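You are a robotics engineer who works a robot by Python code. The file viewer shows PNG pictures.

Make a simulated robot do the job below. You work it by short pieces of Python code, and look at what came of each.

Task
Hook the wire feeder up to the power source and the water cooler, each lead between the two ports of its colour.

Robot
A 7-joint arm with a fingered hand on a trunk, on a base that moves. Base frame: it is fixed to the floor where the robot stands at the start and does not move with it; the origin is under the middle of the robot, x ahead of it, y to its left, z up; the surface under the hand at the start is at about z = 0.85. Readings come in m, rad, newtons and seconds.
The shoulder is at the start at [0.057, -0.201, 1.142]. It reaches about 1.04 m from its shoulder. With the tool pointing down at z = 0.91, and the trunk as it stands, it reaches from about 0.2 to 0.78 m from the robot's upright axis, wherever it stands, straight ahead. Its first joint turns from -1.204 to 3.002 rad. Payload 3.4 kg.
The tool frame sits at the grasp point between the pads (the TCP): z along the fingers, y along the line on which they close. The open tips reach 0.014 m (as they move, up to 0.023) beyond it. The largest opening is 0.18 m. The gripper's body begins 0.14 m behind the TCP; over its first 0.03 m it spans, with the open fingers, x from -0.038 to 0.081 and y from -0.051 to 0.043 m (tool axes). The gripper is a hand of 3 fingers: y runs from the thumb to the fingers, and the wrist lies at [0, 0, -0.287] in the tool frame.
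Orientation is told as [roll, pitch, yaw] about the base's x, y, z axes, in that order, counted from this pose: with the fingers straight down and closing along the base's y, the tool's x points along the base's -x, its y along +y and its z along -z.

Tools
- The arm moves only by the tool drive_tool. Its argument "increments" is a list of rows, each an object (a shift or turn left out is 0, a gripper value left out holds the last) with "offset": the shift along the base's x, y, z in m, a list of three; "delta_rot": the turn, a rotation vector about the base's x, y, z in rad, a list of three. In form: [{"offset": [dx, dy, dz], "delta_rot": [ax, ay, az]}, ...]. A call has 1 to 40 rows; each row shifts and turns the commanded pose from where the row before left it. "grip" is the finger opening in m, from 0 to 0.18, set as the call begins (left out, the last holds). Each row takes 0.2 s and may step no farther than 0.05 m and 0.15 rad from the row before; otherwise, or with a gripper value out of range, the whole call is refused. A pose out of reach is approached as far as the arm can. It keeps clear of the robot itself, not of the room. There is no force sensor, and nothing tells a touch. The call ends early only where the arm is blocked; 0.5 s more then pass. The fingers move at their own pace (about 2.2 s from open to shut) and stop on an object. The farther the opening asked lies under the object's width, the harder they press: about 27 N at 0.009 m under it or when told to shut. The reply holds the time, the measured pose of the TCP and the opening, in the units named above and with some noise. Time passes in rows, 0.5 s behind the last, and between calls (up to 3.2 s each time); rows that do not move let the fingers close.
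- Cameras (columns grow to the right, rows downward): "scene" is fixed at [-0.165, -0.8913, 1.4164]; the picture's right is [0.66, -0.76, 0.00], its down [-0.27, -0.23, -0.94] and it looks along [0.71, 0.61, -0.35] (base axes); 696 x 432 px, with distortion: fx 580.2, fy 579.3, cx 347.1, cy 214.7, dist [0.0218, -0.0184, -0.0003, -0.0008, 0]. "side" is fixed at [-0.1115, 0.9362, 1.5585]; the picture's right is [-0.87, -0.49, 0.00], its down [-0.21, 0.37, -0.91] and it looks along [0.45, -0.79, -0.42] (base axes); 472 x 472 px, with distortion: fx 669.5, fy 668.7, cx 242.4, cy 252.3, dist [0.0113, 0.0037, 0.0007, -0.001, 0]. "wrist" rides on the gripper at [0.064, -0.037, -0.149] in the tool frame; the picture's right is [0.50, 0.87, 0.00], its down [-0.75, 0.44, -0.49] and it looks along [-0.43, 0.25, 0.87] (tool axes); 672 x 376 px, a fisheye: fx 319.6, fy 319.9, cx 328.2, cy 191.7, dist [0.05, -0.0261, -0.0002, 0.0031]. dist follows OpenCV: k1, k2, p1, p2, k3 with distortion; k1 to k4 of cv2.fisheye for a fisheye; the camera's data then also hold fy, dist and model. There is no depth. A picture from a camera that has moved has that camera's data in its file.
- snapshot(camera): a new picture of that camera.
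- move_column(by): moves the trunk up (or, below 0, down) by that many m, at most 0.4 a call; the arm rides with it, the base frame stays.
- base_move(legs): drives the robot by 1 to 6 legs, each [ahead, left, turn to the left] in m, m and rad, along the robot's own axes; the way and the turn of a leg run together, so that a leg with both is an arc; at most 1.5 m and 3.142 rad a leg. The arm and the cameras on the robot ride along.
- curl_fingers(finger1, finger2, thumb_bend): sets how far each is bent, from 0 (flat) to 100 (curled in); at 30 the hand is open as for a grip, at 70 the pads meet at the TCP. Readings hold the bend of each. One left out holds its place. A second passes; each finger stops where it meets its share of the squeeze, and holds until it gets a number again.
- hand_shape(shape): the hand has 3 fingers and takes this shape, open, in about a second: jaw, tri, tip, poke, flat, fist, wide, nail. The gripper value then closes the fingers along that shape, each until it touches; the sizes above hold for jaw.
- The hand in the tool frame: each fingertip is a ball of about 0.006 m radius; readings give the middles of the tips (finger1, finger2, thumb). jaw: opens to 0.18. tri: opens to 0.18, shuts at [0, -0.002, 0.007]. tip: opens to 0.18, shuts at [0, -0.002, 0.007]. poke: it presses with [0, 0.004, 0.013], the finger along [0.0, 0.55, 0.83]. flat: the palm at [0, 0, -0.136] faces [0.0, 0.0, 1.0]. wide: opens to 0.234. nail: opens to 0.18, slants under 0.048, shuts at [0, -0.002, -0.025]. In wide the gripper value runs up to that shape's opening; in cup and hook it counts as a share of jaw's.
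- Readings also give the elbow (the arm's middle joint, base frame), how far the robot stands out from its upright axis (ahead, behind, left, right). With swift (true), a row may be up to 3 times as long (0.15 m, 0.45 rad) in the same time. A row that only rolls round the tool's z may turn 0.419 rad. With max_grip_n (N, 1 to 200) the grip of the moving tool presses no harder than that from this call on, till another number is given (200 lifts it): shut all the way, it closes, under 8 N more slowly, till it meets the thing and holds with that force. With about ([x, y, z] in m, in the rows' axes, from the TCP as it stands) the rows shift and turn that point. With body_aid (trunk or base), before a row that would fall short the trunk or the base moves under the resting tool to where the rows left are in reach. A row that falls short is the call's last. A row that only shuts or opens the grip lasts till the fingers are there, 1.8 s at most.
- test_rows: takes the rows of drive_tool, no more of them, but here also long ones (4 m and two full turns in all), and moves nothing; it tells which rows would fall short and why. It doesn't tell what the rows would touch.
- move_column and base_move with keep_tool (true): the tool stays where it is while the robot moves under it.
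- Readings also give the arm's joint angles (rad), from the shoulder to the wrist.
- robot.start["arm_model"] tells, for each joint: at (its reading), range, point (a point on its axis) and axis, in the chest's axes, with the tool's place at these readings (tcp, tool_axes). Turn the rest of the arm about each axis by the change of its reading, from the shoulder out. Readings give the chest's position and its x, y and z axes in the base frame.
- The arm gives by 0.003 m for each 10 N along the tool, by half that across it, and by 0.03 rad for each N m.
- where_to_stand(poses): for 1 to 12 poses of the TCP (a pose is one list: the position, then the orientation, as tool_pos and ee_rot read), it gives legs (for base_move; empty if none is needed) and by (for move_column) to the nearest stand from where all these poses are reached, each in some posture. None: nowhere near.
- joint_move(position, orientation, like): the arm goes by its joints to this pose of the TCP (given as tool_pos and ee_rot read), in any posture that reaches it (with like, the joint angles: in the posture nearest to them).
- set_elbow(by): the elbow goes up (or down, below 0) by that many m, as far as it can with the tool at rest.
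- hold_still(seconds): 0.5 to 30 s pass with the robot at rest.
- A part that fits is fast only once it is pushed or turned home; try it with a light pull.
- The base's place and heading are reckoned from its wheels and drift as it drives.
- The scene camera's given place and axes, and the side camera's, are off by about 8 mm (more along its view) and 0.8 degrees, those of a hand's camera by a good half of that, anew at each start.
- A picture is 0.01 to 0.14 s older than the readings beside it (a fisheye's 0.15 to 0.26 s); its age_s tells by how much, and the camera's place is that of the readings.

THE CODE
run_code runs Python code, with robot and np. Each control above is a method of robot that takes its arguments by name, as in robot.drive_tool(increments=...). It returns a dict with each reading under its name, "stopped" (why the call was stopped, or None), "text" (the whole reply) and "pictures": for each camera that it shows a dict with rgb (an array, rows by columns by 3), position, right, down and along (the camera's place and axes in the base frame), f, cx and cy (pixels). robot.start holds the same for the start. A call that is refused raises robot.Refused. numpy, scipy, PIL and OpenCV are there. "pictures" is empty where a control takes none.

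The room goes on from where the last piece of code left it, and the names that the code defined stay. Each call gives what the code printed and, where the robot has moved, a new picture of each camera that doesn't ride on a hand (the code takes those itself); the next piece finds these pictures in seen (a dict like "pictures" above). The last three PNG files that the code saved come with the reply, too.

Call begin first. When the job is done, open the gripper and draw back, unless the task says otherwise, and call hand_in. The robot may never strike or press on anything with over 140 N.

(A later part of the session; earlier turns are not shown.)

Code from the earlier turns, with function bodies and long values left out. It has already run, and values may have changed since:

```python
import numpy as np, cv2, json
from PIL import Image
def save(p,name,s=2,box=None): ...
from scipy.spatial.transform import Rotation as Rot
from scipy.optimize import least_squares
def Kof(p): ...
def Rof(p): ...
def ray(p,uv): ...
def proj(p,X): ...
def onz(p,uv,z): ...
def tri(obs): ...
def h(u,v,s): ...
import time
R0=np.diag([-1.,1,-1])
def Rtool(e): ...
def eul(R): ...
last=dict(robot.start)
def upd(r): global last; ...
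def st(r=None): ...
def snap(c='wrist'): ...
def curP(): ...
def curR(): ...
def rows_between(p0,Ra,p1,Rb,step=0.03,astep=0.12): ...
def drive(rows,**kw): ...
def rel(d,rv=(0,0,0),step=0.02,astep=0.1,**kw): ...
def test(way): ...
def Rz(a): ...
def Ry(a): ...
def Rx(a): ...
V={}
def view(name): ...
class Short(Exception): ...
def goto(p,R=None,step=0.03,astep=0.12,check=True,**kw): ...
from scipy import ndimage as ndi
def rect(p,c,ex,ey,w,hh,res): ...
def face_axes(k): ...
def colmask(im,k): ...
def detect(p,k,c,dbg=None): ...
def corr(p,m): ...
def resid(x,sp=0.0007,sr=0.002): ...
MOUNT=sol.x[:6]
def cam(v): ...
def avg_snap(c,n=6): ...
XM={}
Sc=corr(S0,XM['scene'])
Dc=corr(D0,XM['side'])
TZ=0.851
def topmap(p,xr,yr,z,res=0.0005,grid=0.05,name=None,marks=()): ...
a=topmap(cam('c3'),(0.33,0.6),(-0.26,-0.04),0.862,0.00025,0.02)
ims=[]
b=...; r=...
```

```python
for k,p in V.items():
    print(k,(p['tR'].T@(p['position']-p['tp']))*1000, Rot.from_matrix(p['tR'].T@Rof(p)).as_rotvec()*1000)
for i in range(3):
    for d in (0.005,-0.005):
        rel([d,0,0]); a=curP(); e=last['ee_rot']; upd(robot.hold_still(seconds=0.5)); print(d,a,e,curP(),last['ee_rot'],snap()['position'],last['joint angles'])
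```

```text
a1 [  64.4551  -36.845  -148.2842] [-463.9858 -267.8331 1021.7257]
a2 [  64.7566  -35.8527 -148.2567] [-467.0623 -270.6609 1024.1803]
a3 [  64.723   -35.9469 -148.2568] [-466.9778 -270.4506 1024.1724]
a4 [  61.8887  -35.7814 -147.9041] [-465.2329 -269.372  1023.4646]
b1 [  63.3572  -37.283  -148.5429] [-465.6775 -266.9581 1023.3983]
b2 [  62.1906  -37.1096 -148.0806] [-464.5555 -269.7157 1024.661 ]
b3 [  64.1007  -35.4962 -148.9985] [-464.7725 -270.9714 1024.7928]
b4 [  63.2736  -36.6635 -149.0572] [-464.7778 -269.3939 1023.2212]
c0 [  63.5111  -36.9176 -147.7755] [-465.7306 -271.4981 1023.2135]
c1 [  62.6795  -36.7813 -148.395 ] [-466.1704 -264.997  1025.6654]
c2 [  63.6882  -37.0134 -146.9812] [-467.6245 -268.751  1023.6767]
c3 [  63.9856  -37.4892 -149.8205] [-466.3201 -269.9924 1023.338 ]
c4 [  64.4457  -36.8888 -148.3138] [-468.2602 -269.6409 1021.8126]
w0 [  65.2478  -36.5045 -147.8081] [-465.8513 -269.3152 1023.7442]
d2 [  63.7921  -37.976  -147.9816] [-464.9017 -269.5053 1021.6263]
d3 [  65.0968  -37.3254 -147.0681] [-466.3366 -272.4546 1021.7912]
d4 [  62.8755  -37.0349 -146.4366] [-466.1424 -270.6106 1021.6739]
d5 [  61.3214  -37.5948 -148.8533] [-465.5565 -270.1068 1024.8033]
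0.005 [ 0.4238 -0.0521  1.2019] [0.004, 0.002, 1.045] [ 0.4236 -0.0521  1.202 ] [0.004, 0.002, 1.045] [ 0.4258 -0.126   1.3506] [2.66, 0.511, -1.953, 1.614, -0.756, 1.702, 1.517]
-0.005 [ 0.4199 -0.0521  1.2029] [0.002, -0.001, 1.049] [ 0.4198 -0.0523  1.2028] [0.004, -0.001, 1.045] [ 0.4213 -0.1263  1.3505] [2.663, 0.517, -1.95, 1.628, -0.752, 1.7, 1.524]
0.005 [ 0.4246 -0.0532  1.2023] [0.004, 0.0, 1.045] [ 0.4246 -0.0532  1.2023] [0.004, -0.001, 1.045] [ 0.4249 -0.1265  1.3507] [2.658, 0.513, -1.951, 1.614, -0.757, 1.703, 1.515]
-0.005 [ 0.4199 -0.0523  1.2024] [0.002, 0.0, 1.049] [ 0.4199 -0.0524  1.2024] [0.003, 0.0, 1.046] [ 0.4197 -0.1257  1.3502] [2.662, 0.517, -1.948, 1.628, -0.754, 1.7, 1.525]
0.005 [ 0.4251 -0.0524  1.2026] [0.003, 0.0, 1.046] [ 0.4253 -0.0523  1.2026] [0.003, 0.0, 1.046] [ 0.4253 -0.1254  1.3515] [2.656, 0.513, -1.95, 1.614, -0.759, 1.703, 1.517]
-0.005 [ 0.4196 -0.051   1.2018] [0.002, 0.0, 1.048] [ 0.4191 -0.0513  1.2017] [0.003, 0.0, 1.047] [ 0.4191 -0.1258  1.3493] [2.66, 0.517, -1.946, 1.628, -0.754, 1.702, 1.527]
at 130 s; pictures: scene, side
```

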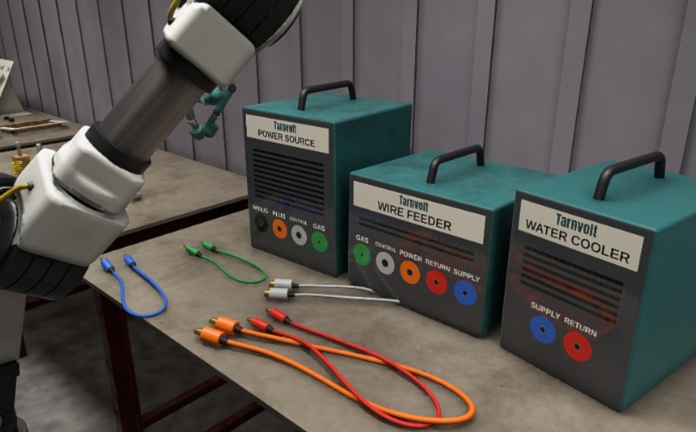

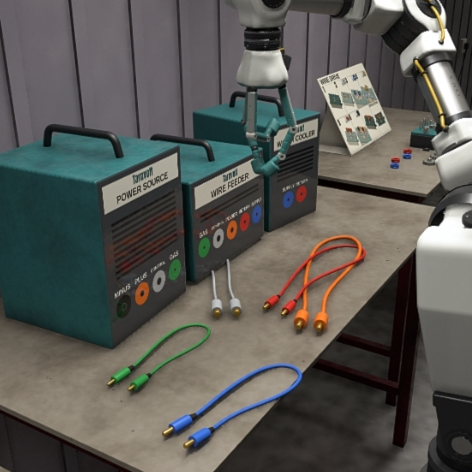

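```python
CP=np.mean([p['tR'].T@(p['position']-p['tp']) for p in V.values()],0); CR=Rot.from_rotvec(np.mean([Rot.from_matrix(p['tR'].T@Rof(p)).as_rotvec() for p in V.values()],0)).as_matrix()
print(CP)
def tool_from(p):
    R=Rof(p)@CR.T; return p['position']-R@CP,R
def pose(): return tool_from(snap())
def goto(p,R=None,step=0.03,astep=0.12,check=True,**kw):
    p0,Ra=pose()
    R=Ra if R is None else R
    p=np.array(p,float)
    if check:
        t=test([(p,R)])
        if not t.startswith('every'): raise Short(t)
    r=drive(rows_between(p0,Ra,p,R,step,astep),**kw)
    p1,Rb=pose()
    e=np.linalg.norm(p1-p); ea=np.linalg.norm(Rot.from_matrix(R@Rb.T).as_rotvec())
    if e>0.003 or ea>0.02: print('goto err',p1-p,round(ea,3),r['stopped'])
    if e>0.02 or ea>0.1: raise Short(r['text'])
    return r
def view(name=None,wait=0.5):
    if wait: upd(robot.hold_still(seconds=wait))
    p=dict(snap()); p['tp'],p['tR']=tool_from(p); p['tips']=np.array(last['fingertips'])
    if name: V[name]=p
    return corr(p,MOUNT)
def curl(f1=None,f2=None,th=None,wait=1.0):
    kw={k:v for k,v in(('finger1',f1),('finger2',f2),('thumb_bend',th)) if v is not None}
    upd(robot.curl_fingers(**kw))
    if wait: upd(robot.hold_still(seconds=wait))
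    return last
curl(45,None,45); curl(None,45,None); curl(100,None,None); curl(None,64,64); st()
p=view()
def drawplug(p,c,u,r=0.0085,back=0.009,im=None,s=2,pinL=0.017,pinr=0.004,col=(255,255,0)):
    if im is None: im=cv2.resize(p['rgb'],None,fx=s,fy=s,interpolation=cv2.INTER_CUBIC)
    a=np.cross(u,[0.1,0.2,1]);a/=np.linalg.norm(a);b=np.cross(u,a);t=np.linspace(0,2*np.pi,30)
    for d,rr in((-back,r),(0.037-back,r),(0.037-back,pinr),(0.037-back+pinL,pinr)):
        uv=proj(p,c+u*d+rr*(np.cos(t)[:,None]*a+np.sin(t)[:,None]*b))
        cv2.polylines(im,[((uv+.5)*s-.5).round().astype(np.int32)],True,col,1)
    return im
tp=np.array(last['fingertips']); c=(tp[1]+tp[2])/2; f=np.array([-0.866,-0.5,0]); u=f*np.cos(np.radians(30))+np.array([0,0,0.5])
Image.fromarray(drawplug(p,p['tp']+p['tR']@c,p['tR']@u)).save('a.png')
```

```text
[ 0.0636 -0.0368 -0.1482]
t 139.2 pos [0.4187, -0.0517, 1.2017] rot [0.003, 0.0, 1.047] open 0.071 bend [100.0, 64.0, 64.0] 
 tips [[-0.038, -0.0222, -0.0695], [-0.017, 0.01, 0.0071], [-0.0001, -0.0204, 0.0067]] 
 q [2.66, 0.517, -1.946, 1.63, -0.754, 1.702, 1.527] elbow [0.2658, -0.3631, 1.4236]
at 140 s; pictures: scene, side, a.png
```

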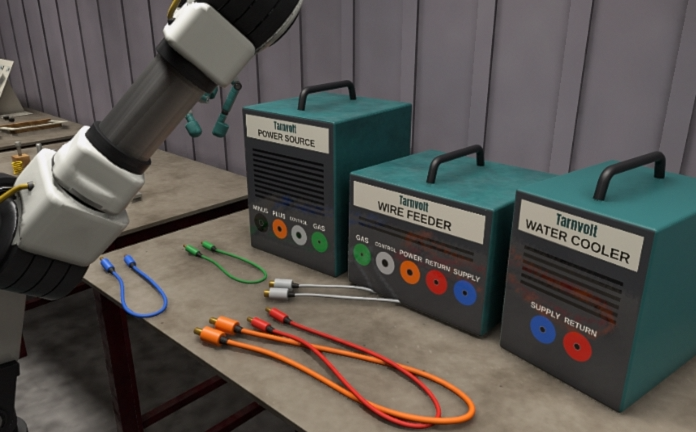

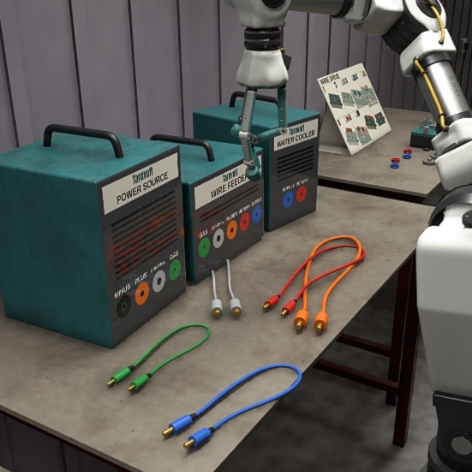

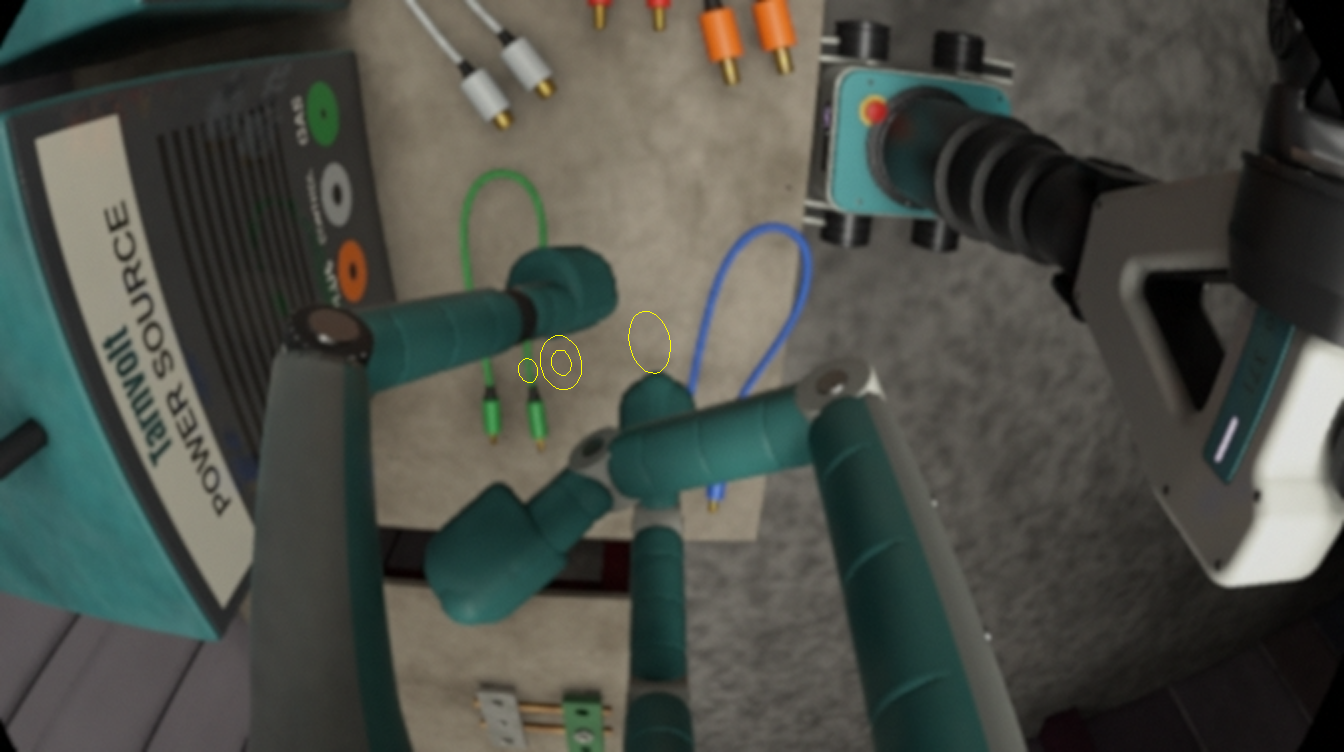

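```python
def Rg(phi,a=30): return Rz(phi)@Ry(-a)@Rz(30)@R0
FW=np.array([-0.8660254,-0.5,0])
def pinch_c(r): return 0.5*(r+0.006)/0.866*FW+np.array([0,0,0.007])
R=Rg(90)
goto([0.46,0.05,1.05],R); st()
c=pinch_c(0.0115)
goto(np.array([0.46,0.12,0.875])-R@c,R,step=0.02); st()
goto(np.array([0.46,0.12,0.864])-R@c,R)
def tipsW(p=None):
    tp,tR=pose(); return tp+np.array(last['fingertips'])@tR.T
z0=pose()[0][2]
for i in range(1,13):
    rel([0,0,-0.001]); tp,tR=pose(); T=tp+np.array(last['fingertips'])@tR.T
    lag=tp[2]-(z0-0.001*i)
    print(i,round(lag*1000,1),T[1:,2],last['fingertips'][1:],last['bend'])
    if lag>0.0015: break
rel([0,0,0.02]);
```

```text
t 142.3 pos [0.4629, 0.0502, 1.0529] rot [-0.284, -0.447, 2.158] open 0.071 bend [100.0, 64.0, 64.0] 
 tips [[-0.038, -0.0222, -0.0695], [-0.017, 0.01, 0.0071], [-0.0001, -0.0204, 0.0067]] 
 q [2.149, 0.703, -1.756, 1.878, -0.983, 1.108, 0.565] elbow [0.3417, -0.4246, 1.2765]
t 144.9 pos [0.4587, 0.1086, 0.8746] rot [-0.28, -0.451, 2.158] open 0.071 bend [100.0, 64.0, 64.0] 
 tips [[-0.038, -0.0222, -0.0695], [-0.017, 0.01, 0.0071], [-0.0001, -0.0204, 0.0067]] 
 q [1.922, 0.541, -1.923, 1.894, -1.267, 0.792, 0.679] elbow [0.3958, -0.3743, 1.2102]
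1 -0.5 [0.8633 0.8638] [[-0.017, 0.01, 0.0071], [-0.0001, -0.0204, 0.0067]] [100.0, 64.0, 64.0]
2 -0.6 [0.8622 0.8626] [[-0.017, 0.01, 0.0071], [-0.0001, -0.0204, 0.0067]] [100.0, 64.0, 64.0]
3 -0.1 [0.8617 0.8621] [[-0.017, 0.01, 0.0071], [-0.0001, -0.0204, 0.0067]] [100.0, 64.0, 64.0]
4 0.2 [0.861  0.8615] [[-0.017, 0.01, 0.0071], [-0.0001, -0.0204, 0.0067]] [100.0, 64.0, 64.0]
5 0.0 [0.8599 0.8603] [[-0.017, 0.01, 0.0071], [-0.0001, -0.0204, 0.0067]] [100.0, 64.0, 64.0]
6 0.2 [0.859  0.8595] [[-0.017, 0.01, 0.0071], [-0.0001, -0.0204, 0.0067]] [100.0, 64.0, 64.0]
7 1.1 [0.8588 0.8593] [[-0.017, 0.01, 0.0071], [-0.0001, -0.0204, 0.0067]] [100.0, 64.0, 64.0]
8 1.8 [0.8585 0.859 ] [[-0.017, 0.01, 0.0071], [-0.0001, -0.0204, 0.0067]] [100.0, 64.0, 64.0]
at 151 s; pictures: scene, side
```

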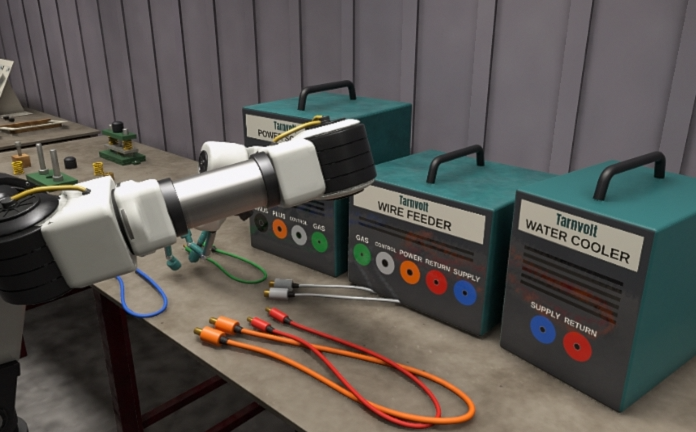

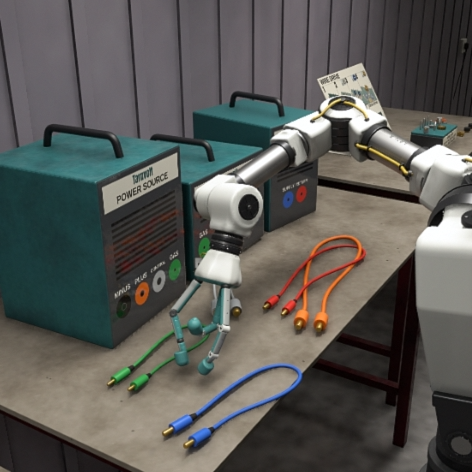

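```python
ZT=0.8592   # tip centre height at touch
def hd(phi): return np.array([np.cos(np.radians(phi)),np.sin(np.radians(phi)),0])
curl(None,60,60)
R=Rg(88.5); c=pinch_c(0.008)
G=np.array([0.5285,0.1735,0.861])+0.013*hd(88.5)
goto(np.array([0.46,0.12,0.92])-R@c,R)
goto(G+[0,0,0.04]-R@c,R,step=0.02); st()
p=view('g1')
a=topmap(p,(0.48,0.6),(0.13,0.25),0.861,0.0002,0.01,marks=[G])
im=drawplug(p,G,hd(88.5),0.008,0.013)
Image.fromarray(np.hstack([im[:601,200:1000],a])).save('a.png')
```

```text
t 155.6 pos [0.5293, 0.1771, 0.9011] rot [-0.28, -0.444, 2.133] open 0.0712 bend [100.0, 60.0, 60.0] 
 tips [[-0.038, -0.0222, -0.0695], [-0.0245, 0.0139, 0.0076], [0.0, -0.0283, 0.0064]] 
 q [1.904, 0.346, -1.861, 1.593, -1.159, 0.871, 0.6] elbow [0.4232, -0.3011, 1.2104]
at 156 s; pictures: scene, side, a.png
```

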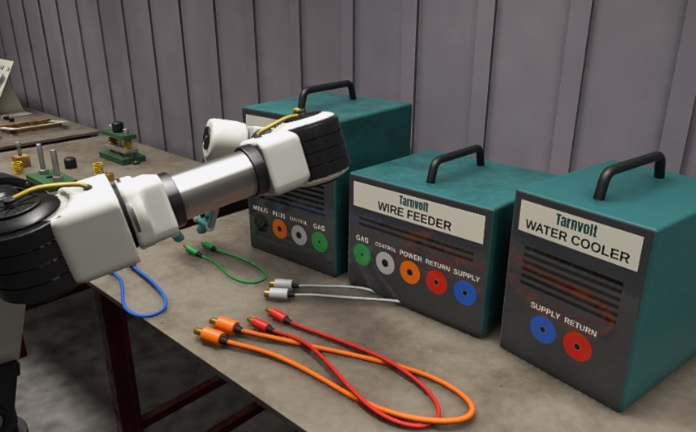

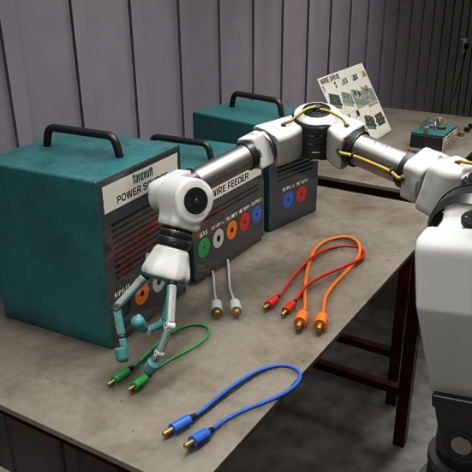

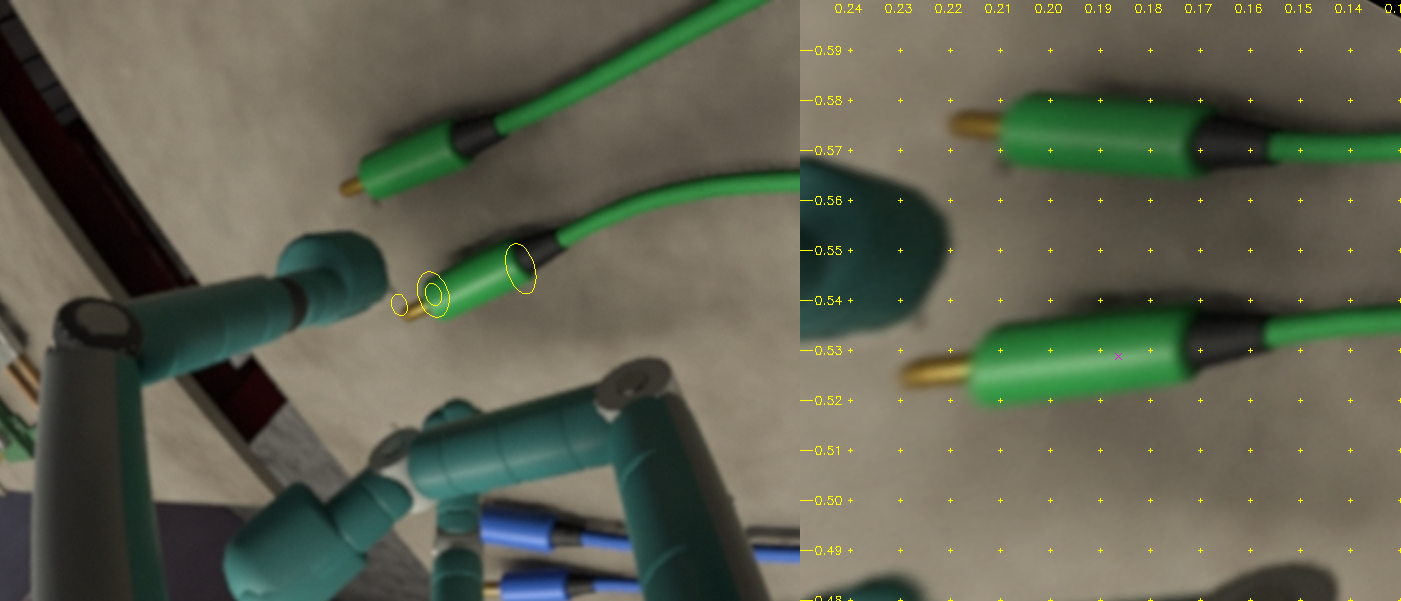

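```python
DIM={'green':dict(r=0.008,L=0.037,pr=0.0028,pL=0.016),'red':dict(r=0.0085,L=0.037,pr=0.004,pL=0.017),'blue':dict(r=0.0085,L=0.037,pr=0.004,pL=0.017),
     'grey':dict(r=0.0125,L=0.037,pr=0.0072,pL=0.011),'orange':dict(r=0.013,L=0.037,pr=0.0055,pL=0.018)}
def sig(x): return 1/(1+np.exp(-np.clip(x,-30,30)))
def probs(rgb,col):
    f=rgb.astype(float); r,g,b=f[...,0],f[...,1],f[...,2]; l=f.mean(2)+12
    teal=sig(((np.minimum(g,b)-r)/l-0.2)/0.03)*sig((0.28-np.abs(g-b)/l)/0.03)
    pin=sig(((r-b)/l-0.48)/0.06)*sig((0.52-(r-g)/l)/0.05)*sig(((r-g)/l+0.05)/0.04)
    if col=='green': body=sig(((g-np.maximum(r,b))/l-0.22)/0.06)*(1-teal)
    if col=='blue': body=sig(((b-g)/l-0.2)/0.06)
    if col=='red': body=sig(((r-g)/l-0.55)/0.1)
    if col=='orange': body=sig(((r-g)/l-0.40)/0.06); pin=pin*(1-body)
    if col=='grey': body=sig((0.10-(r-b)/l)/0.02)*sig((l-110)/10)*(1-teal)
    return body,pin,teal
TT=np.linspace(0,2*np.pi,20,endpoint=False)
def hull(p,c,u,rings):
    a=np.cross(u,[0.13,0.21,1]);a/=np.linalg.norm(a);b=np.cross(u,a); circ=np.cos(TT)[:,None]*a+np.sin(TT)[:,None]*b
    uv=proj(p,np.concatenate([c+u*d+rr*circ for d,rr in rings]))
    return uv[cv2.convexHull(uv.astype(np.float32),returnPoints=False)[:,0]]
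def sdist(H,px):
    e=np.roll(H,-1,0)-H; n=np.c_[e[:,1],-e[:,0]]; n/=np.linalg.norm(n,axis=1)[:,None]+1e-12
    if ((H.mean(0)-H[0])@n[0])>0: n=-n
    return (px@n.T-(H*n).sum(1)).max(1)
def hulls(p,c,u,D):
    L,pl,pr=D['L'],D['pL'],D['pr']
    return (hull(p,c,u,[(0,D['r']),(L,D['r'])]),hull(p,c,u,[(L,pr),(L+pl-0.6*pr,pr),(L+pl-0.2*pr,0.75*pr),(L+pl,0.35*pr)]),hull(p,c,u,[(-0.014,0.004),(0,0.006)]))
def uvec(phi,th): return np.array([np.cos(phi)*np.cos(th),np.sin(phi)*np.cos(th),np.sin(th)])
def fitplug(ps,col,c0,u0,prior=None,free=(),blurs=(4,2,0.9),wts=None):
    # c = centre of the rear face
    D=dict(DIM[col]); x=np.r_[c0,np.arctan2(u0[1],u0[0]),np.arcsin(u0[2]),[D[k] for k in free],np.zeros(len(ps))]
    PR=[probs(p['rgb'],col) for p in ps]; nf=len(free)
    for bl in blurs:
        data=[]
        for p,pr in zip(ps,PR):
            D.update(dict(zip(free,x[5:5+nf])))
            c,u=x[:3],uvec(*x[3:5]); Hb,Hp,Hr=hulls(p,c,u,D); A=np.vstack([Hb,Hp]); ext=p['model']!='fisheye'; b=bl*0.55 if ext else bl; m=2+2.5*b
            lo=np.maximum(A.min(0)-m,0).astype(int); hi=np.minimum(A.max(0)+m+1,p['rgb'].shape[1::-1]).astype(int)
            xx,yy=np.meshgrid(np.arange(lo[0],hi[0]),np.arange(lo[1],hi[1])); px=np.c_[xx.ravel(),yy.ravel()]
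            k=np.minimum(sdist(Hb,px),sdist(Hp,px))<m
            k&=~((sdist(hull(p,c,u,[(-0.04,0.012),(-0.010,0.007)]),px)<1.5)&(sdist(Hb,px)>1))
            k&=~(ndi.maximum_filter(pr[2],3)[px[:,1],px[:,0]]>0.6)
            px=px[k]; g=lambda I: (ndi.gaussian_filter(I,b*0.8) if bl>1 else I)[px[:,1],px[:,0]]
            data.append((p,px,g(pr[0]),g(pr[1]),max(b*0.55,0.35)))
        def res(x):
            D.update(dict(zip(free,x[5:5+nf]))); c,u=x[:3],uvec(*x[3:5]); out=[]
            for i,(p,px,Pb,Pp,s) in enumerate(data):
                Hb,Hp,Hr=hulls(p,c,u,D); gr=x[5+nf+i]*300
                B=sig((gr-sdist(Hb,px))/s); Pn=sig(-sdist(Hp,px)/s); Rl=sig(-sdist(Hr,px)/s); t=(p['position']-c)@u
                if t<0: B2=B*(1-Rl)
                elif t>D['L']: B2=B*(1-Pn)
                else: B2=B
                P2=Pn if t>D['L'] else Pn*(1-B)
                w=1 if wts is None else wts[i]
                out+=[(B2-Pb)*w,(P2-Pp)*w*0.8,[gr*(1 if not free else 20)]]
            if prior: out.append(prior(c,u))
            return np.concatenate(out)
        so=least_squares(res,x,x_scale=np.r_[[0.001]*3,0.03,0.03,[0.001]*(nf+len(ps))],diff_step=None,loss='soft_l1',f_scale=0.3,max_nfev=25); x=so.x
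    D.update(dict(zip(free,x[5:5+nf])))
    return x[:3],uvec(*x[3:5]),D
def ang(u): return np.round(np.degrees([np.arctan2(u[1],u[0]),np.arcsin(u[2])]),1)
def overlay(p,c,u,col,size=400,span=None,marks=(),D=None):
    D=D or DIM[col]; Hs=hulls(p,c,u,D); m=proj(p,c+u*0.025)
    span=span or (140 if p['model']=='fisheye' else 70); s=size/span
    M=np.array([[s,0,size/2-s*m[0]],[0,s,size/2-s*m[1]]]); im=cv2.warpAffine(p['rgb'],M,(size,size),flags=cv2.INTER_CUBIC)
    for H in Hs[:2]: cv2.polylines(im,[((H*s+M[:,2])*16).round().astype(np.int32)],True,(255,255,0),1,cv2.LINE_AA,4)
    for X in marks: cv2.drawMarker(im,tuple((proj(p,X)*s+M[:,2]).round().astype(int).tolist()),(255,0,255),0,9,1)
    return im
def show(ims,name='a.png',cols=4):
    ims=list(ims)
    while len(ims)>cols and len(ims)%cols: ims.append(np.zeros_like(ims[0]))
    Image.fromarray(np.vstack([np.hstack(ims[i:i+cols]) for i in range(0,len(ims),cols)])).save(name)
def ext(c,n=4): return corr(avg_snap(c,n),XM[c])
t0=time.time()
ps=[cam('a1'),cam('w0'),Dc,Sc]
c1,u1,D=fitplug(ps,'green',np.array([0.5285,0.1735,0.861]),hd(90),free=('r','L','pL')); print(c1,ang(u1),D,time.time()-t0)
sd=ext('side')
ps2=[cam('g1'),sd]
c2,u2,D2=fitplug(ps2,'green',np.array([0.5305,0.1735,0.861]),hd(95)); print(c2,ang(u2))
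show([overlay(p,c1,u1,'green',300,D=D) for p in ps[:3]]+[overlay(p,c2,u2,'green',300) for p in ps2],cols=5)
```

```text
[0.5299 0.1719 0.8568] [94.5  9.2] {'r': np.float64(0.008244267036067352), 'L': np.float64(0.03800577221176224), 'pr': 0.0028, 'pL': np.float64(0.014931382277975136)} 3.1338140964508057
[0.5304 0.1722 0.8568] [94.2  8.9]
at 156 s; pictures: a.png
```

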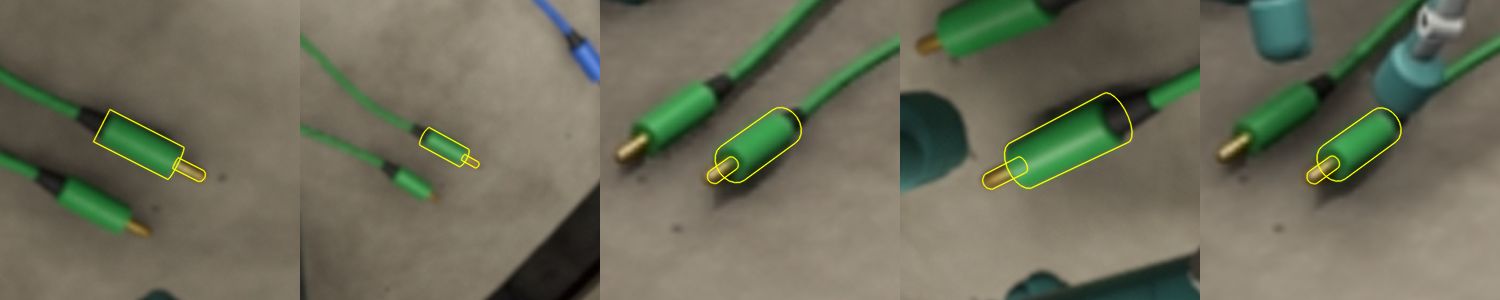

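```python
init={'g2':('green',[0.569,0.171,0.859],87,['a1','g1','w0']),'b1':('blue',[0.398,0.231,0.859],77,['a1','c4','a3']),'b2':('blue',[0.356,0.243,0.859],85,['c4','a3']),
'r1':('red',[0.418,-0.1945,0.86],91,['c3','b2','w0']),'r2':('red',[0.460,-0.196,0.86],89,['c3','b2','a4','w0']),
'y1':('grey',[0.525,-0.131,0.863],123,['c3','b1','c4','a4','b2']),'y2':('grey',[0.557,-0.109,0.863],123,['c3','b1','c4','a4','b2']),
'o1':('orange',[0.336,-0.161,0.864],106,['b2','c2','d2']),'o2':('orange',[0.376,-0.15,0.864],105,['c2','d2'])}
PL={'g1':(c1,u1)};ims=[]
for k,(col,c,ph,vs) in init.items():
    ps=[cam(v) for v in vs]+[Dc]+([] if col=='blue' else [Sc])
    c,u,D=fitplug(ps,col,np.array(c),hd(ph),free=('r','L','pL','pr')); PL[k]=(c,u)
    print(k,c,ang(u),{a:round(float(b),4) for a,b in D.items()},'low',round(min(c[2],(c+u*D['L'])[2])-D['r'],4))
    ims+=[overlay(ps[0],c,u,col,250,D=D),overlay(Dc,c,u,col,250,D=D)]
show(ims,cols=6)
```

```text
g2 [0.571  0.1696 0.8568] [86.   0.1] {'r': 0.008, 'L': 0.0377, 'pr': 0.0026, 'pL': 0.0154} low 0.8488
b1 [0.3979 0.2308 0.8578] [75.8  2.8] {'r': 0.009, 'L': 0.0372, 'pr': 0.0034, 'pL': 0.0176} low 0.8489
b2 [0.3557 0.2448 0.8574] [84.4 10.9] {'r': 0.0095, 'L': 0.0369, 'pr': 0.0033, 'pL': 0.0186} low 0.8479
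r1 [ 0.4184 -0.1955  0.8595] [91.8  2.2] {'r': 0.0089, 'L': 0.0367, 'pr': 0.0039, 'pL': 0.0176} low 0.8506
r2 [ 0.4599 -0.1969  0.8586] [89.3  4.6] {'r': 0.0091, 'L': 0.037, 'pr': 0.0041, 'pL': 0.0181} low 0.8495
y1 [ 0.5257 -0.1323  0.8644] [125.6  -2.3] {'r': 0.0111, 'L': 0.0343, 'pr': 0.0073, 'pL': 0.014} low 0.852
y2 [ 0.558  -0.1111  0.8639] [123.   -1.8] {'r': 0.0114, 'L': 0.0346, 'pr': 0.0073, 'pL': 0.0137} low 0.8514
o1 [ 0.3391 -0.1651  0.8626] [106.    5.4] {'r': 0.0133, 'L': 0.0352, 'pr': 0.0047, 'pL': 0.0208} low 0.8493
o2 [ 0.3769 -0.156   0.8631] [104.6  -0.1] {'r': 0.0133, 'L': 0.0376, 'pr': 0.0043, 'pL': 0.0219} low 0.8497
at 156 s; pictures: a.png
```

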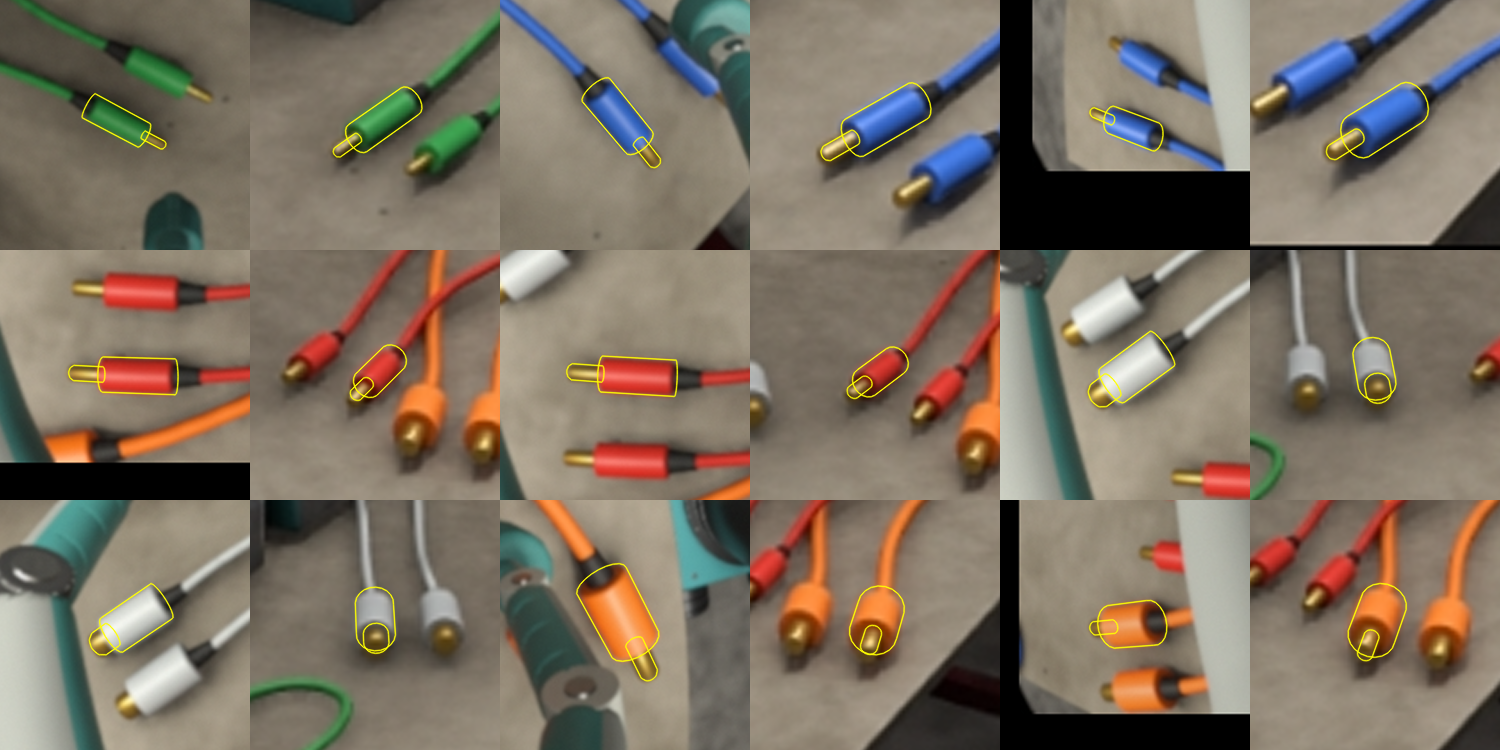

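```python
def tipov(p,i,size=350,span=70):
    X=p['tp']+p['tR']@p['tips'][i]; m=proj(p,X); s=size/span
    M=np.array([[s,0,size/2-s*m[0]],[0,s,size/2-s*m[1]]]); im=cv2.warpAffine(p['rgb'],M,(size,size),flags=cv2.INTER_CUBIC)
    im=np.clip(im.astype(float)*1.6,0,255).astype(np.uint8)
    d=X-p['position'];d/=np.linalg.norm(d);a=np.cross(d,[0.1,0.3,1]);a/=np.linalg.norm(a);b=np.cross(d,a)
    uv=proj(p,X+0.006*(np.cos(TT)[:,None]*a+np.sin(TT)[:,None]*b))
    cv2.polylines(im,[((uv*s+M[:,2])*16).round().astype(np.int32)],True,(255,255,0),1,cv2.LINE_AA,4); return im
for k in V: V[k]['tp'],V[k]['tR']=tool_from(V[k])
V['w0']['tips']=np.array(robot.start['fingertips'])
show([tipov(cam('c1'),i) for i in range(3)]+[tipov(cam('g1'),i,span=90) for i in range(3)],cols=3)
```

```text
at 156 s; pictures: a.png
```

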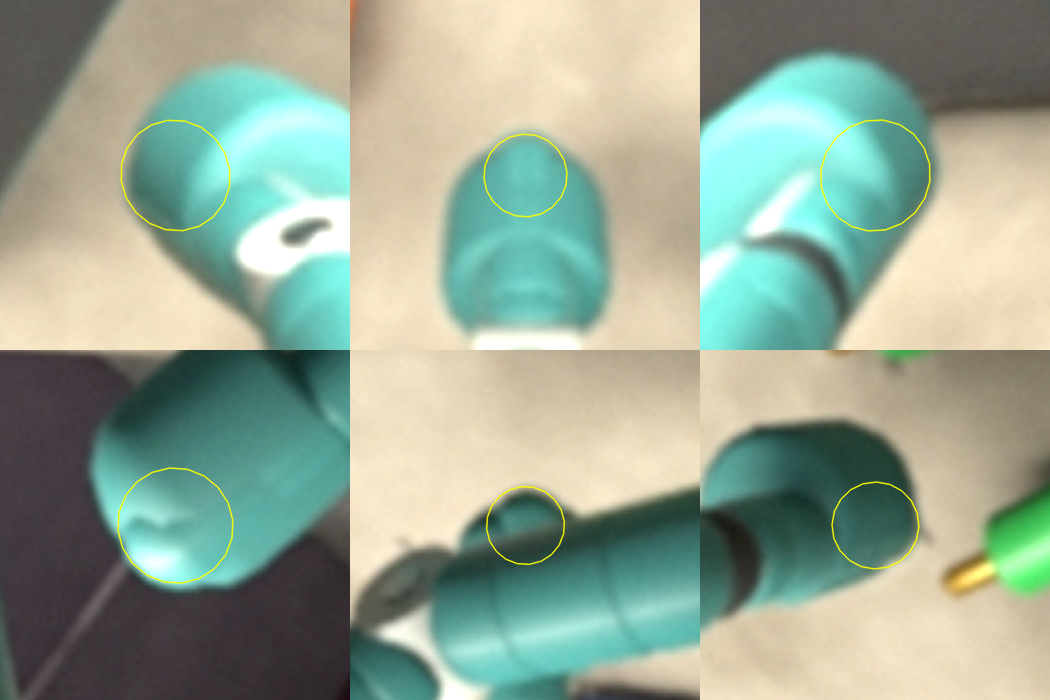

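```python
DIM['green'].update(r=0.008,L=0.0378,pr=0.0027,pL=0.0155)
for k in('red','blue'): DIM[k].update(r=0.009,L=0.037,pr=0.0039,pL=0.018)
DIM['grey'].update(r=0.012,L=0.036,pL=0.013); DIM['orange'].update(r=0.013,L=0.037,pL=0.020,pr=0.0052)
c,u=PL['g1']; G=c+0.013*u; G[2]=max(G[2],0.8597)
R=Rg(ang(u)[0]); pc=pinch_c(0.008)
goto(G+[0,0,0.015]-R@pc,R,step=0.01)
goto(G-R@pc,R,step=0.005)
p0=view(); print(p0['tp']+p0['tR']@pc-G)
curl(None,72,72); st()
p1=view(); print(p1['tp']+p1['tR']@pc-G)
rel([0,0,0.03],step=0.008); st()
p2=view('g2'); sd=ext('side')
c2,u2,_=fitplug([p2,sd],'green',c+[0,0,0.03],u); print(c2,ang(u2))
show([overlay(p0,c,u,'green'),overlay(p1,c,u,'green'),overlay(p2,c2,u2,'green'),overlay(sd,c2,u2,'green')])
```

```text
[-0.0014  0.0011  0.0001]
t 161.3 pos [0.5302, 0.1768, 0.8644] rot [-0.292, -0.45, 2.237] open 0.0722 bend [100.0, 66.0, 71.0] 
 tips [[-0.038, -0.0222, -0.0695], [-0.0087, 0.0148, 0.0083], [-0.0002, -0.0059, 0.0059]] 
 q [1.815, 0.34, -1.864, 1.541, -1.148, 0.866, 0.428] elbow [0.4278, -0.3011, 1.1799]
[0.0019 0.0016 0.0018]
t 163.1 pos [0.531, 0.1758, 0.893] rot [-0.29, -0.445, 2.238] open 0.0719 bend [100.0, 65.0, 72.0] 
 tips [[-0.038, -0.0222, -0.0695], [-0.0088, 0.0174, 0.0083], [-0.0003, -0.0031, 0.0054]] 
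 q [1.854, 0.347, -1.84, 1.552, -1.127, 0.904, 0.44] elbow [0.4267, -0.3009, 1.1946]
[0.5222 0.164  0.8845] [96.1  8.6]
at 164 s; pictures: scene, side, a.png
```

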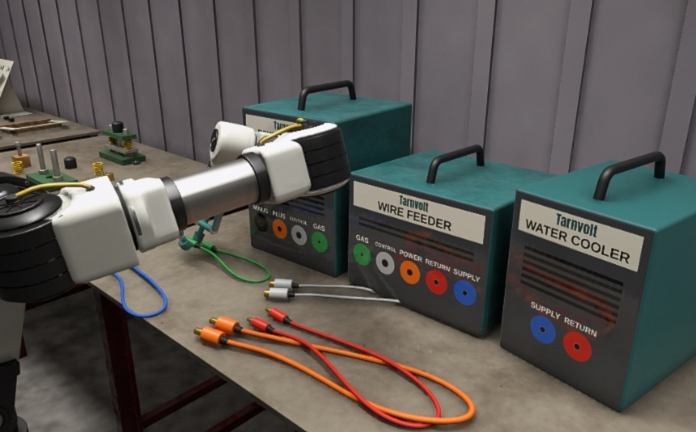

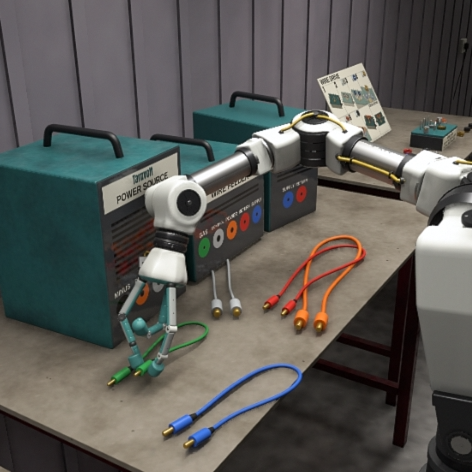

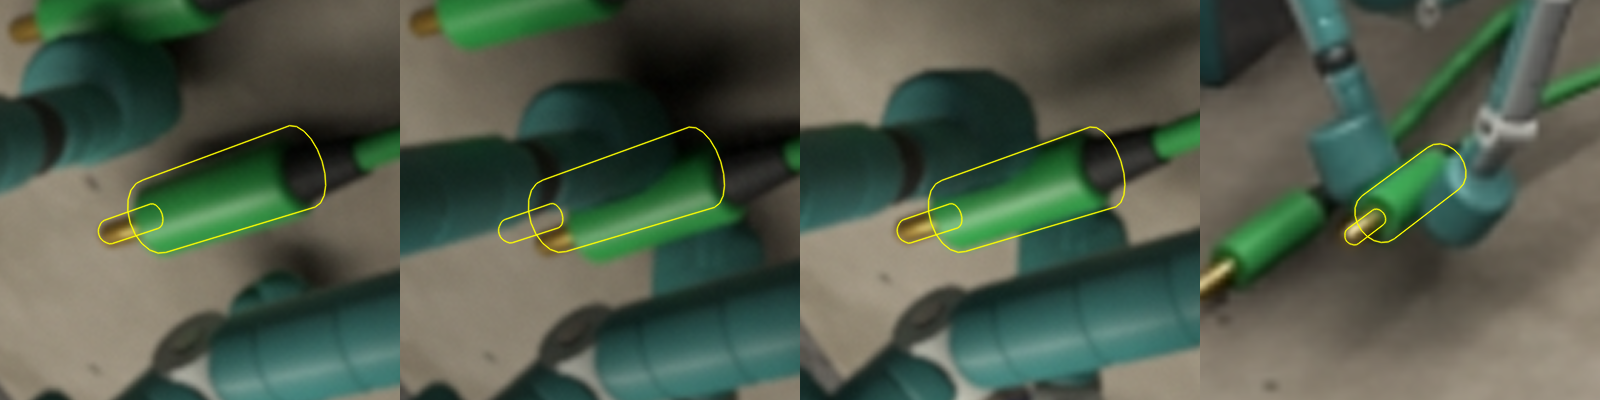

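```python
def inhand(p,c,u): return p['tR'].T@(c-p['tp']),p['tR'].T@u
def world(p,ch,uh): return p['tp']+p['tR']@ch,p['tR']@uh
H=inhand(p2,c2,u2); print(H)
ims=[]
def check(col,cams=('side',),name=None,show_=True):
    global H
    p=view(name); ps=[p]+[ext(c) for c in cams]
    c0,u0=world(p,*H)
    c,u,_=fitplug(ps,col,c0,u0,prior=lambda c,u: np.r_[(c-c0)/0.01,(u-u0)/0.3])
    H=inhand(p,c,u); print('t',last['time'],'c',c,'ang',ang(u),'hand',H[0]*1000,H[1],'tips',last['fingertips'][1:])
    for q in ps: ims.append(overlay(q,c,u,col,300))
    return p,c,u
check('green'); upd(robot.hold_still(seconds=10)); check('green')
rel([0,-0.02,0.04]); check('green')
rel([-0.03,-0.08,0],(0,0,-0.8)); check('green')
show(ims)
```

```text
(array([0.0066, 0.0144, 0.0026]), array([-0.8194, -0.4405,  0.3668]))
t 164.1 c [0.5222 0.164  0.8843] ang [96.1  8.4] hand [ 6.5451 14.3765  2.5754] [-0.8186 -0.4395  0.3698] tips [[-0.0088, 0.0174, 0.0083], [-0.0003, -0.0031, 0.0054]]
t 174.6 c [0.5221 0.164  0.8843] ang [96.2  8.5] hand [ 6.5801 14.3359  2.5725] [-0.8193 -0.4384  0.3695] tips [[-0.0088, 0.0174, 0.0083], [-0.0003, -0.0031, 0.0054]]
t 176.2 c [0.5201 0.1437 0.9228] ang [96.1 10. ] hand [ 6.8463 14.3256  2.1931] [-0.8271 -0.4446  0.3439] tips [[-0.0088, 0.0174, 0.0083], [-0.0003, -0.0031, 0.0054]]
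t 179.1 c [0.4867 0.0731 0.9227] ang [51.  11.3] hand [ 6.6279 14.6292  3.6752] [-0.8375 -0.4408  0.3229] tips [[-0.0088, 0.0174, 0.0083], [-0.0003, -0.0031, 0.0054]]
at 179 s; pictures: scene, side, a.png
```

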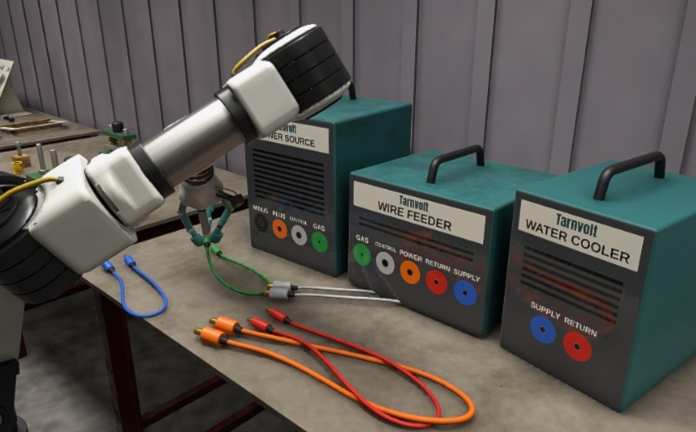

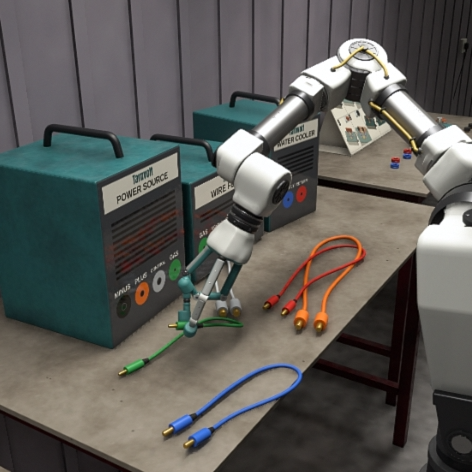

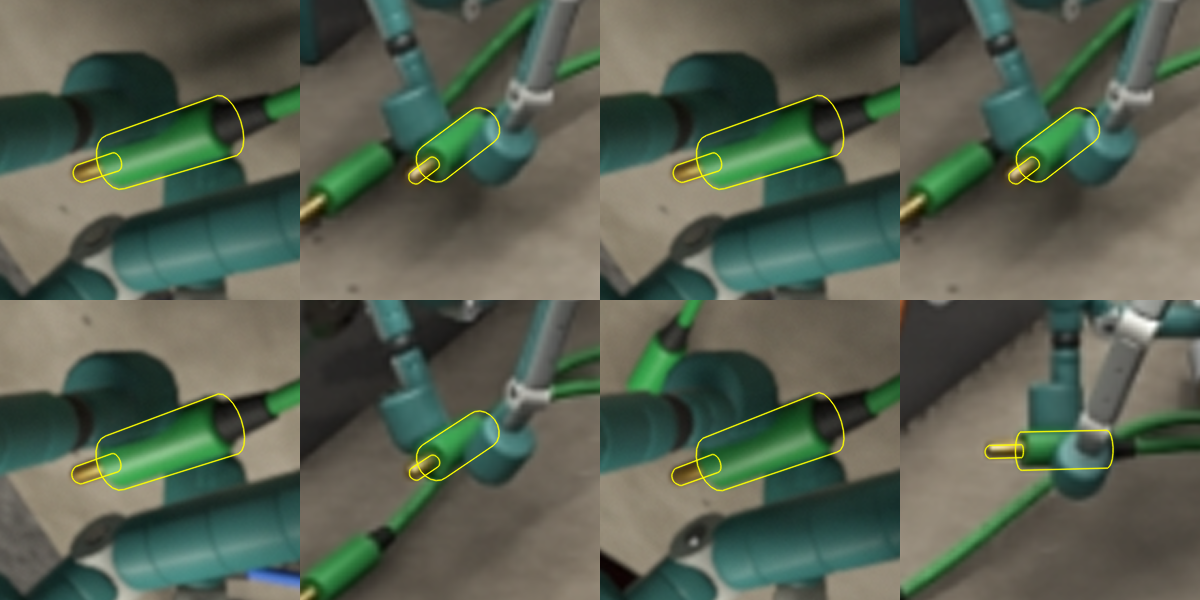

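```python
def place_pose(c,u,R0_):
    # tool pose that puts the held plug (H) at rear centre c, direction u, turning least from R0_
    uw=R0_@H[1]; ax=np.cross(uw,u); s=np.linalg.norm(ax)
    dR=Rot.from_rotvec(ax/s*np.arctan2(s,uw@u)).as_matrix() if s>1e-9 else np.eye(3)
    R=dR@R0_; return np.array(c)-R@H[0],R
R=Rg(95)
G=np.array([0.505,0.205,0.8605])
goto(G+[0,0,0.04]-R@pc,R,step=0.02)
goto(G+[0,0,0.002]-R@pc,R,step=0.008)
curl(None,60,60); rel([0,0,0.06]); p=view(); st()
save(p,'a.png',1.5)
```

```text
t 186.1 pos [0.5034, 0.1957, 0.923] rot [-0.281, -0.449, 2.243] open 0.0717 bend [100.0, 60.0, 60.0] 
 tips [[-0.038, -0.0222, -0.0695], [-0.0262, 0.0138, 0.0079], [0.0, -0.0302, 0.0069]] 
 q [1.913, 0.309, -1.819, 1.59, -1.108, 0.922, 0.52] elbow [0.4248, -0.2861, 1.2138]
at 186 s; pictures: scene, side, a.png
```

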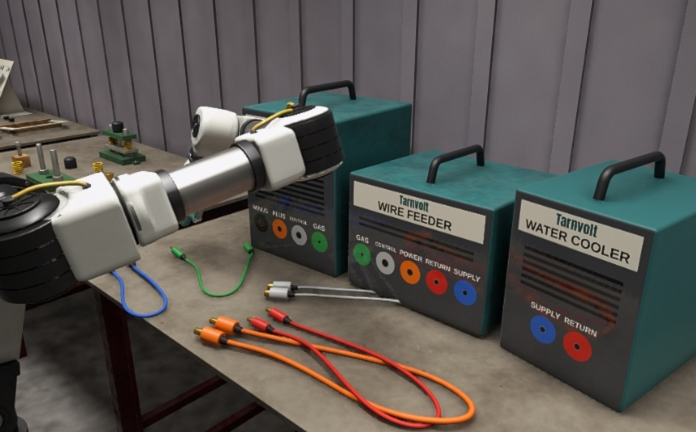

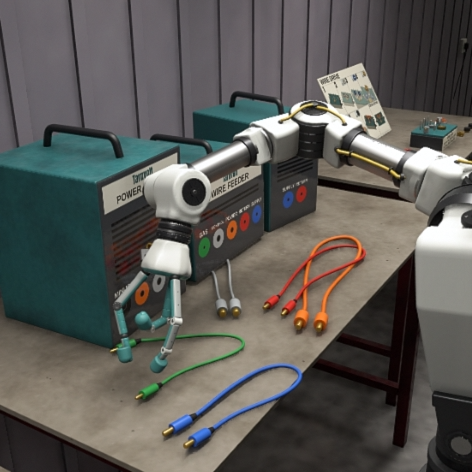

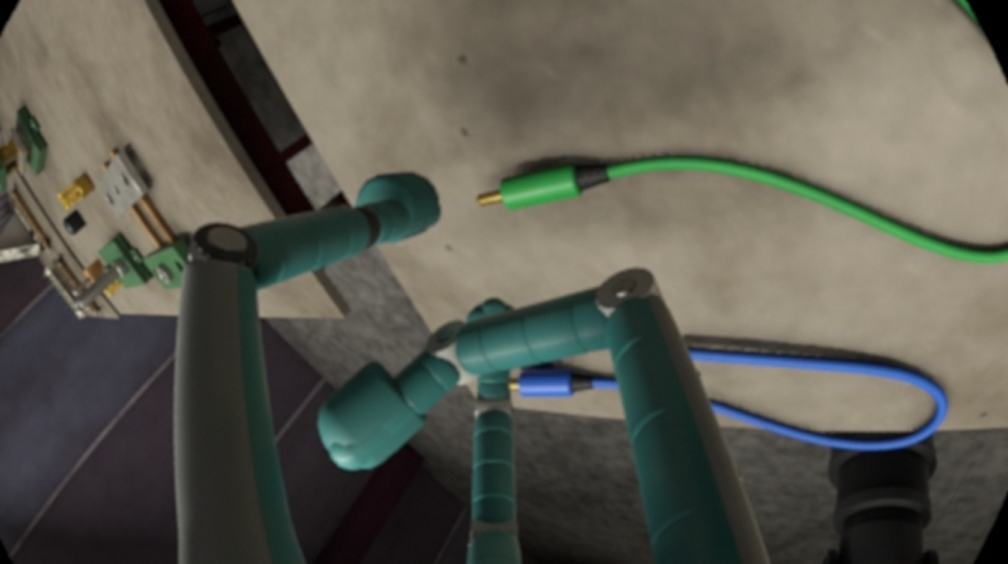

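```python
goto([0.47,0.12,1.0],Rg(110,15))
goto([0.48,0.02,1.0],Rg(125,0)); p1=view('e1')
goto([0.52,-0.15,0.93],Rg(125,0)); p=view('e2'); st()
sd=ext('side'); sc=ext('scene')
for k in('y1','y2'):
    c,u=PL[k]
    if k=='y2': c=c+[-0.003,-0.002,0]; u=hd(130)
    c,u,_=fitplug([p,p1,sd],'grey',c,u); PL[k]=(c,u); print(k,c,ang(u))
a=topmap(p,(0.46,0.68),(-0.32,-0.04),0.861,0.0004,0.02,marks=[PL['y1'][0],PL['y2'][0]])
b=topmap(p1,(0.46,0.68),(-0.06,0.24),0.857,0.0004,0.02)
show([b,a])
```

```text
t 191.7 pos [0.5197, -0.1501, 0.93] rot [0.001, -0.003, 2.703] open 0.0717 bend [100.0, 60.0, 60.0] 
 tips [[-0.038, -0.0222, -0.0695], [-0.0262, 0.0138, 0.0079], [0.0, -0.0302, 0.0069]] 
 q [2.079, 0.78, -1.904, 1.772, -1.316, 1.47, -0.199] elbow [0.3329, -0.4506, 1.2503]
y1 [ 0.5261 -0.1337  0.8676] [124.2  -8.4]
y2 [ 0.5502 -0.1162  0.8669] [126.3  -5.5]
at 192 s; pictures: scene, side, a.png
```

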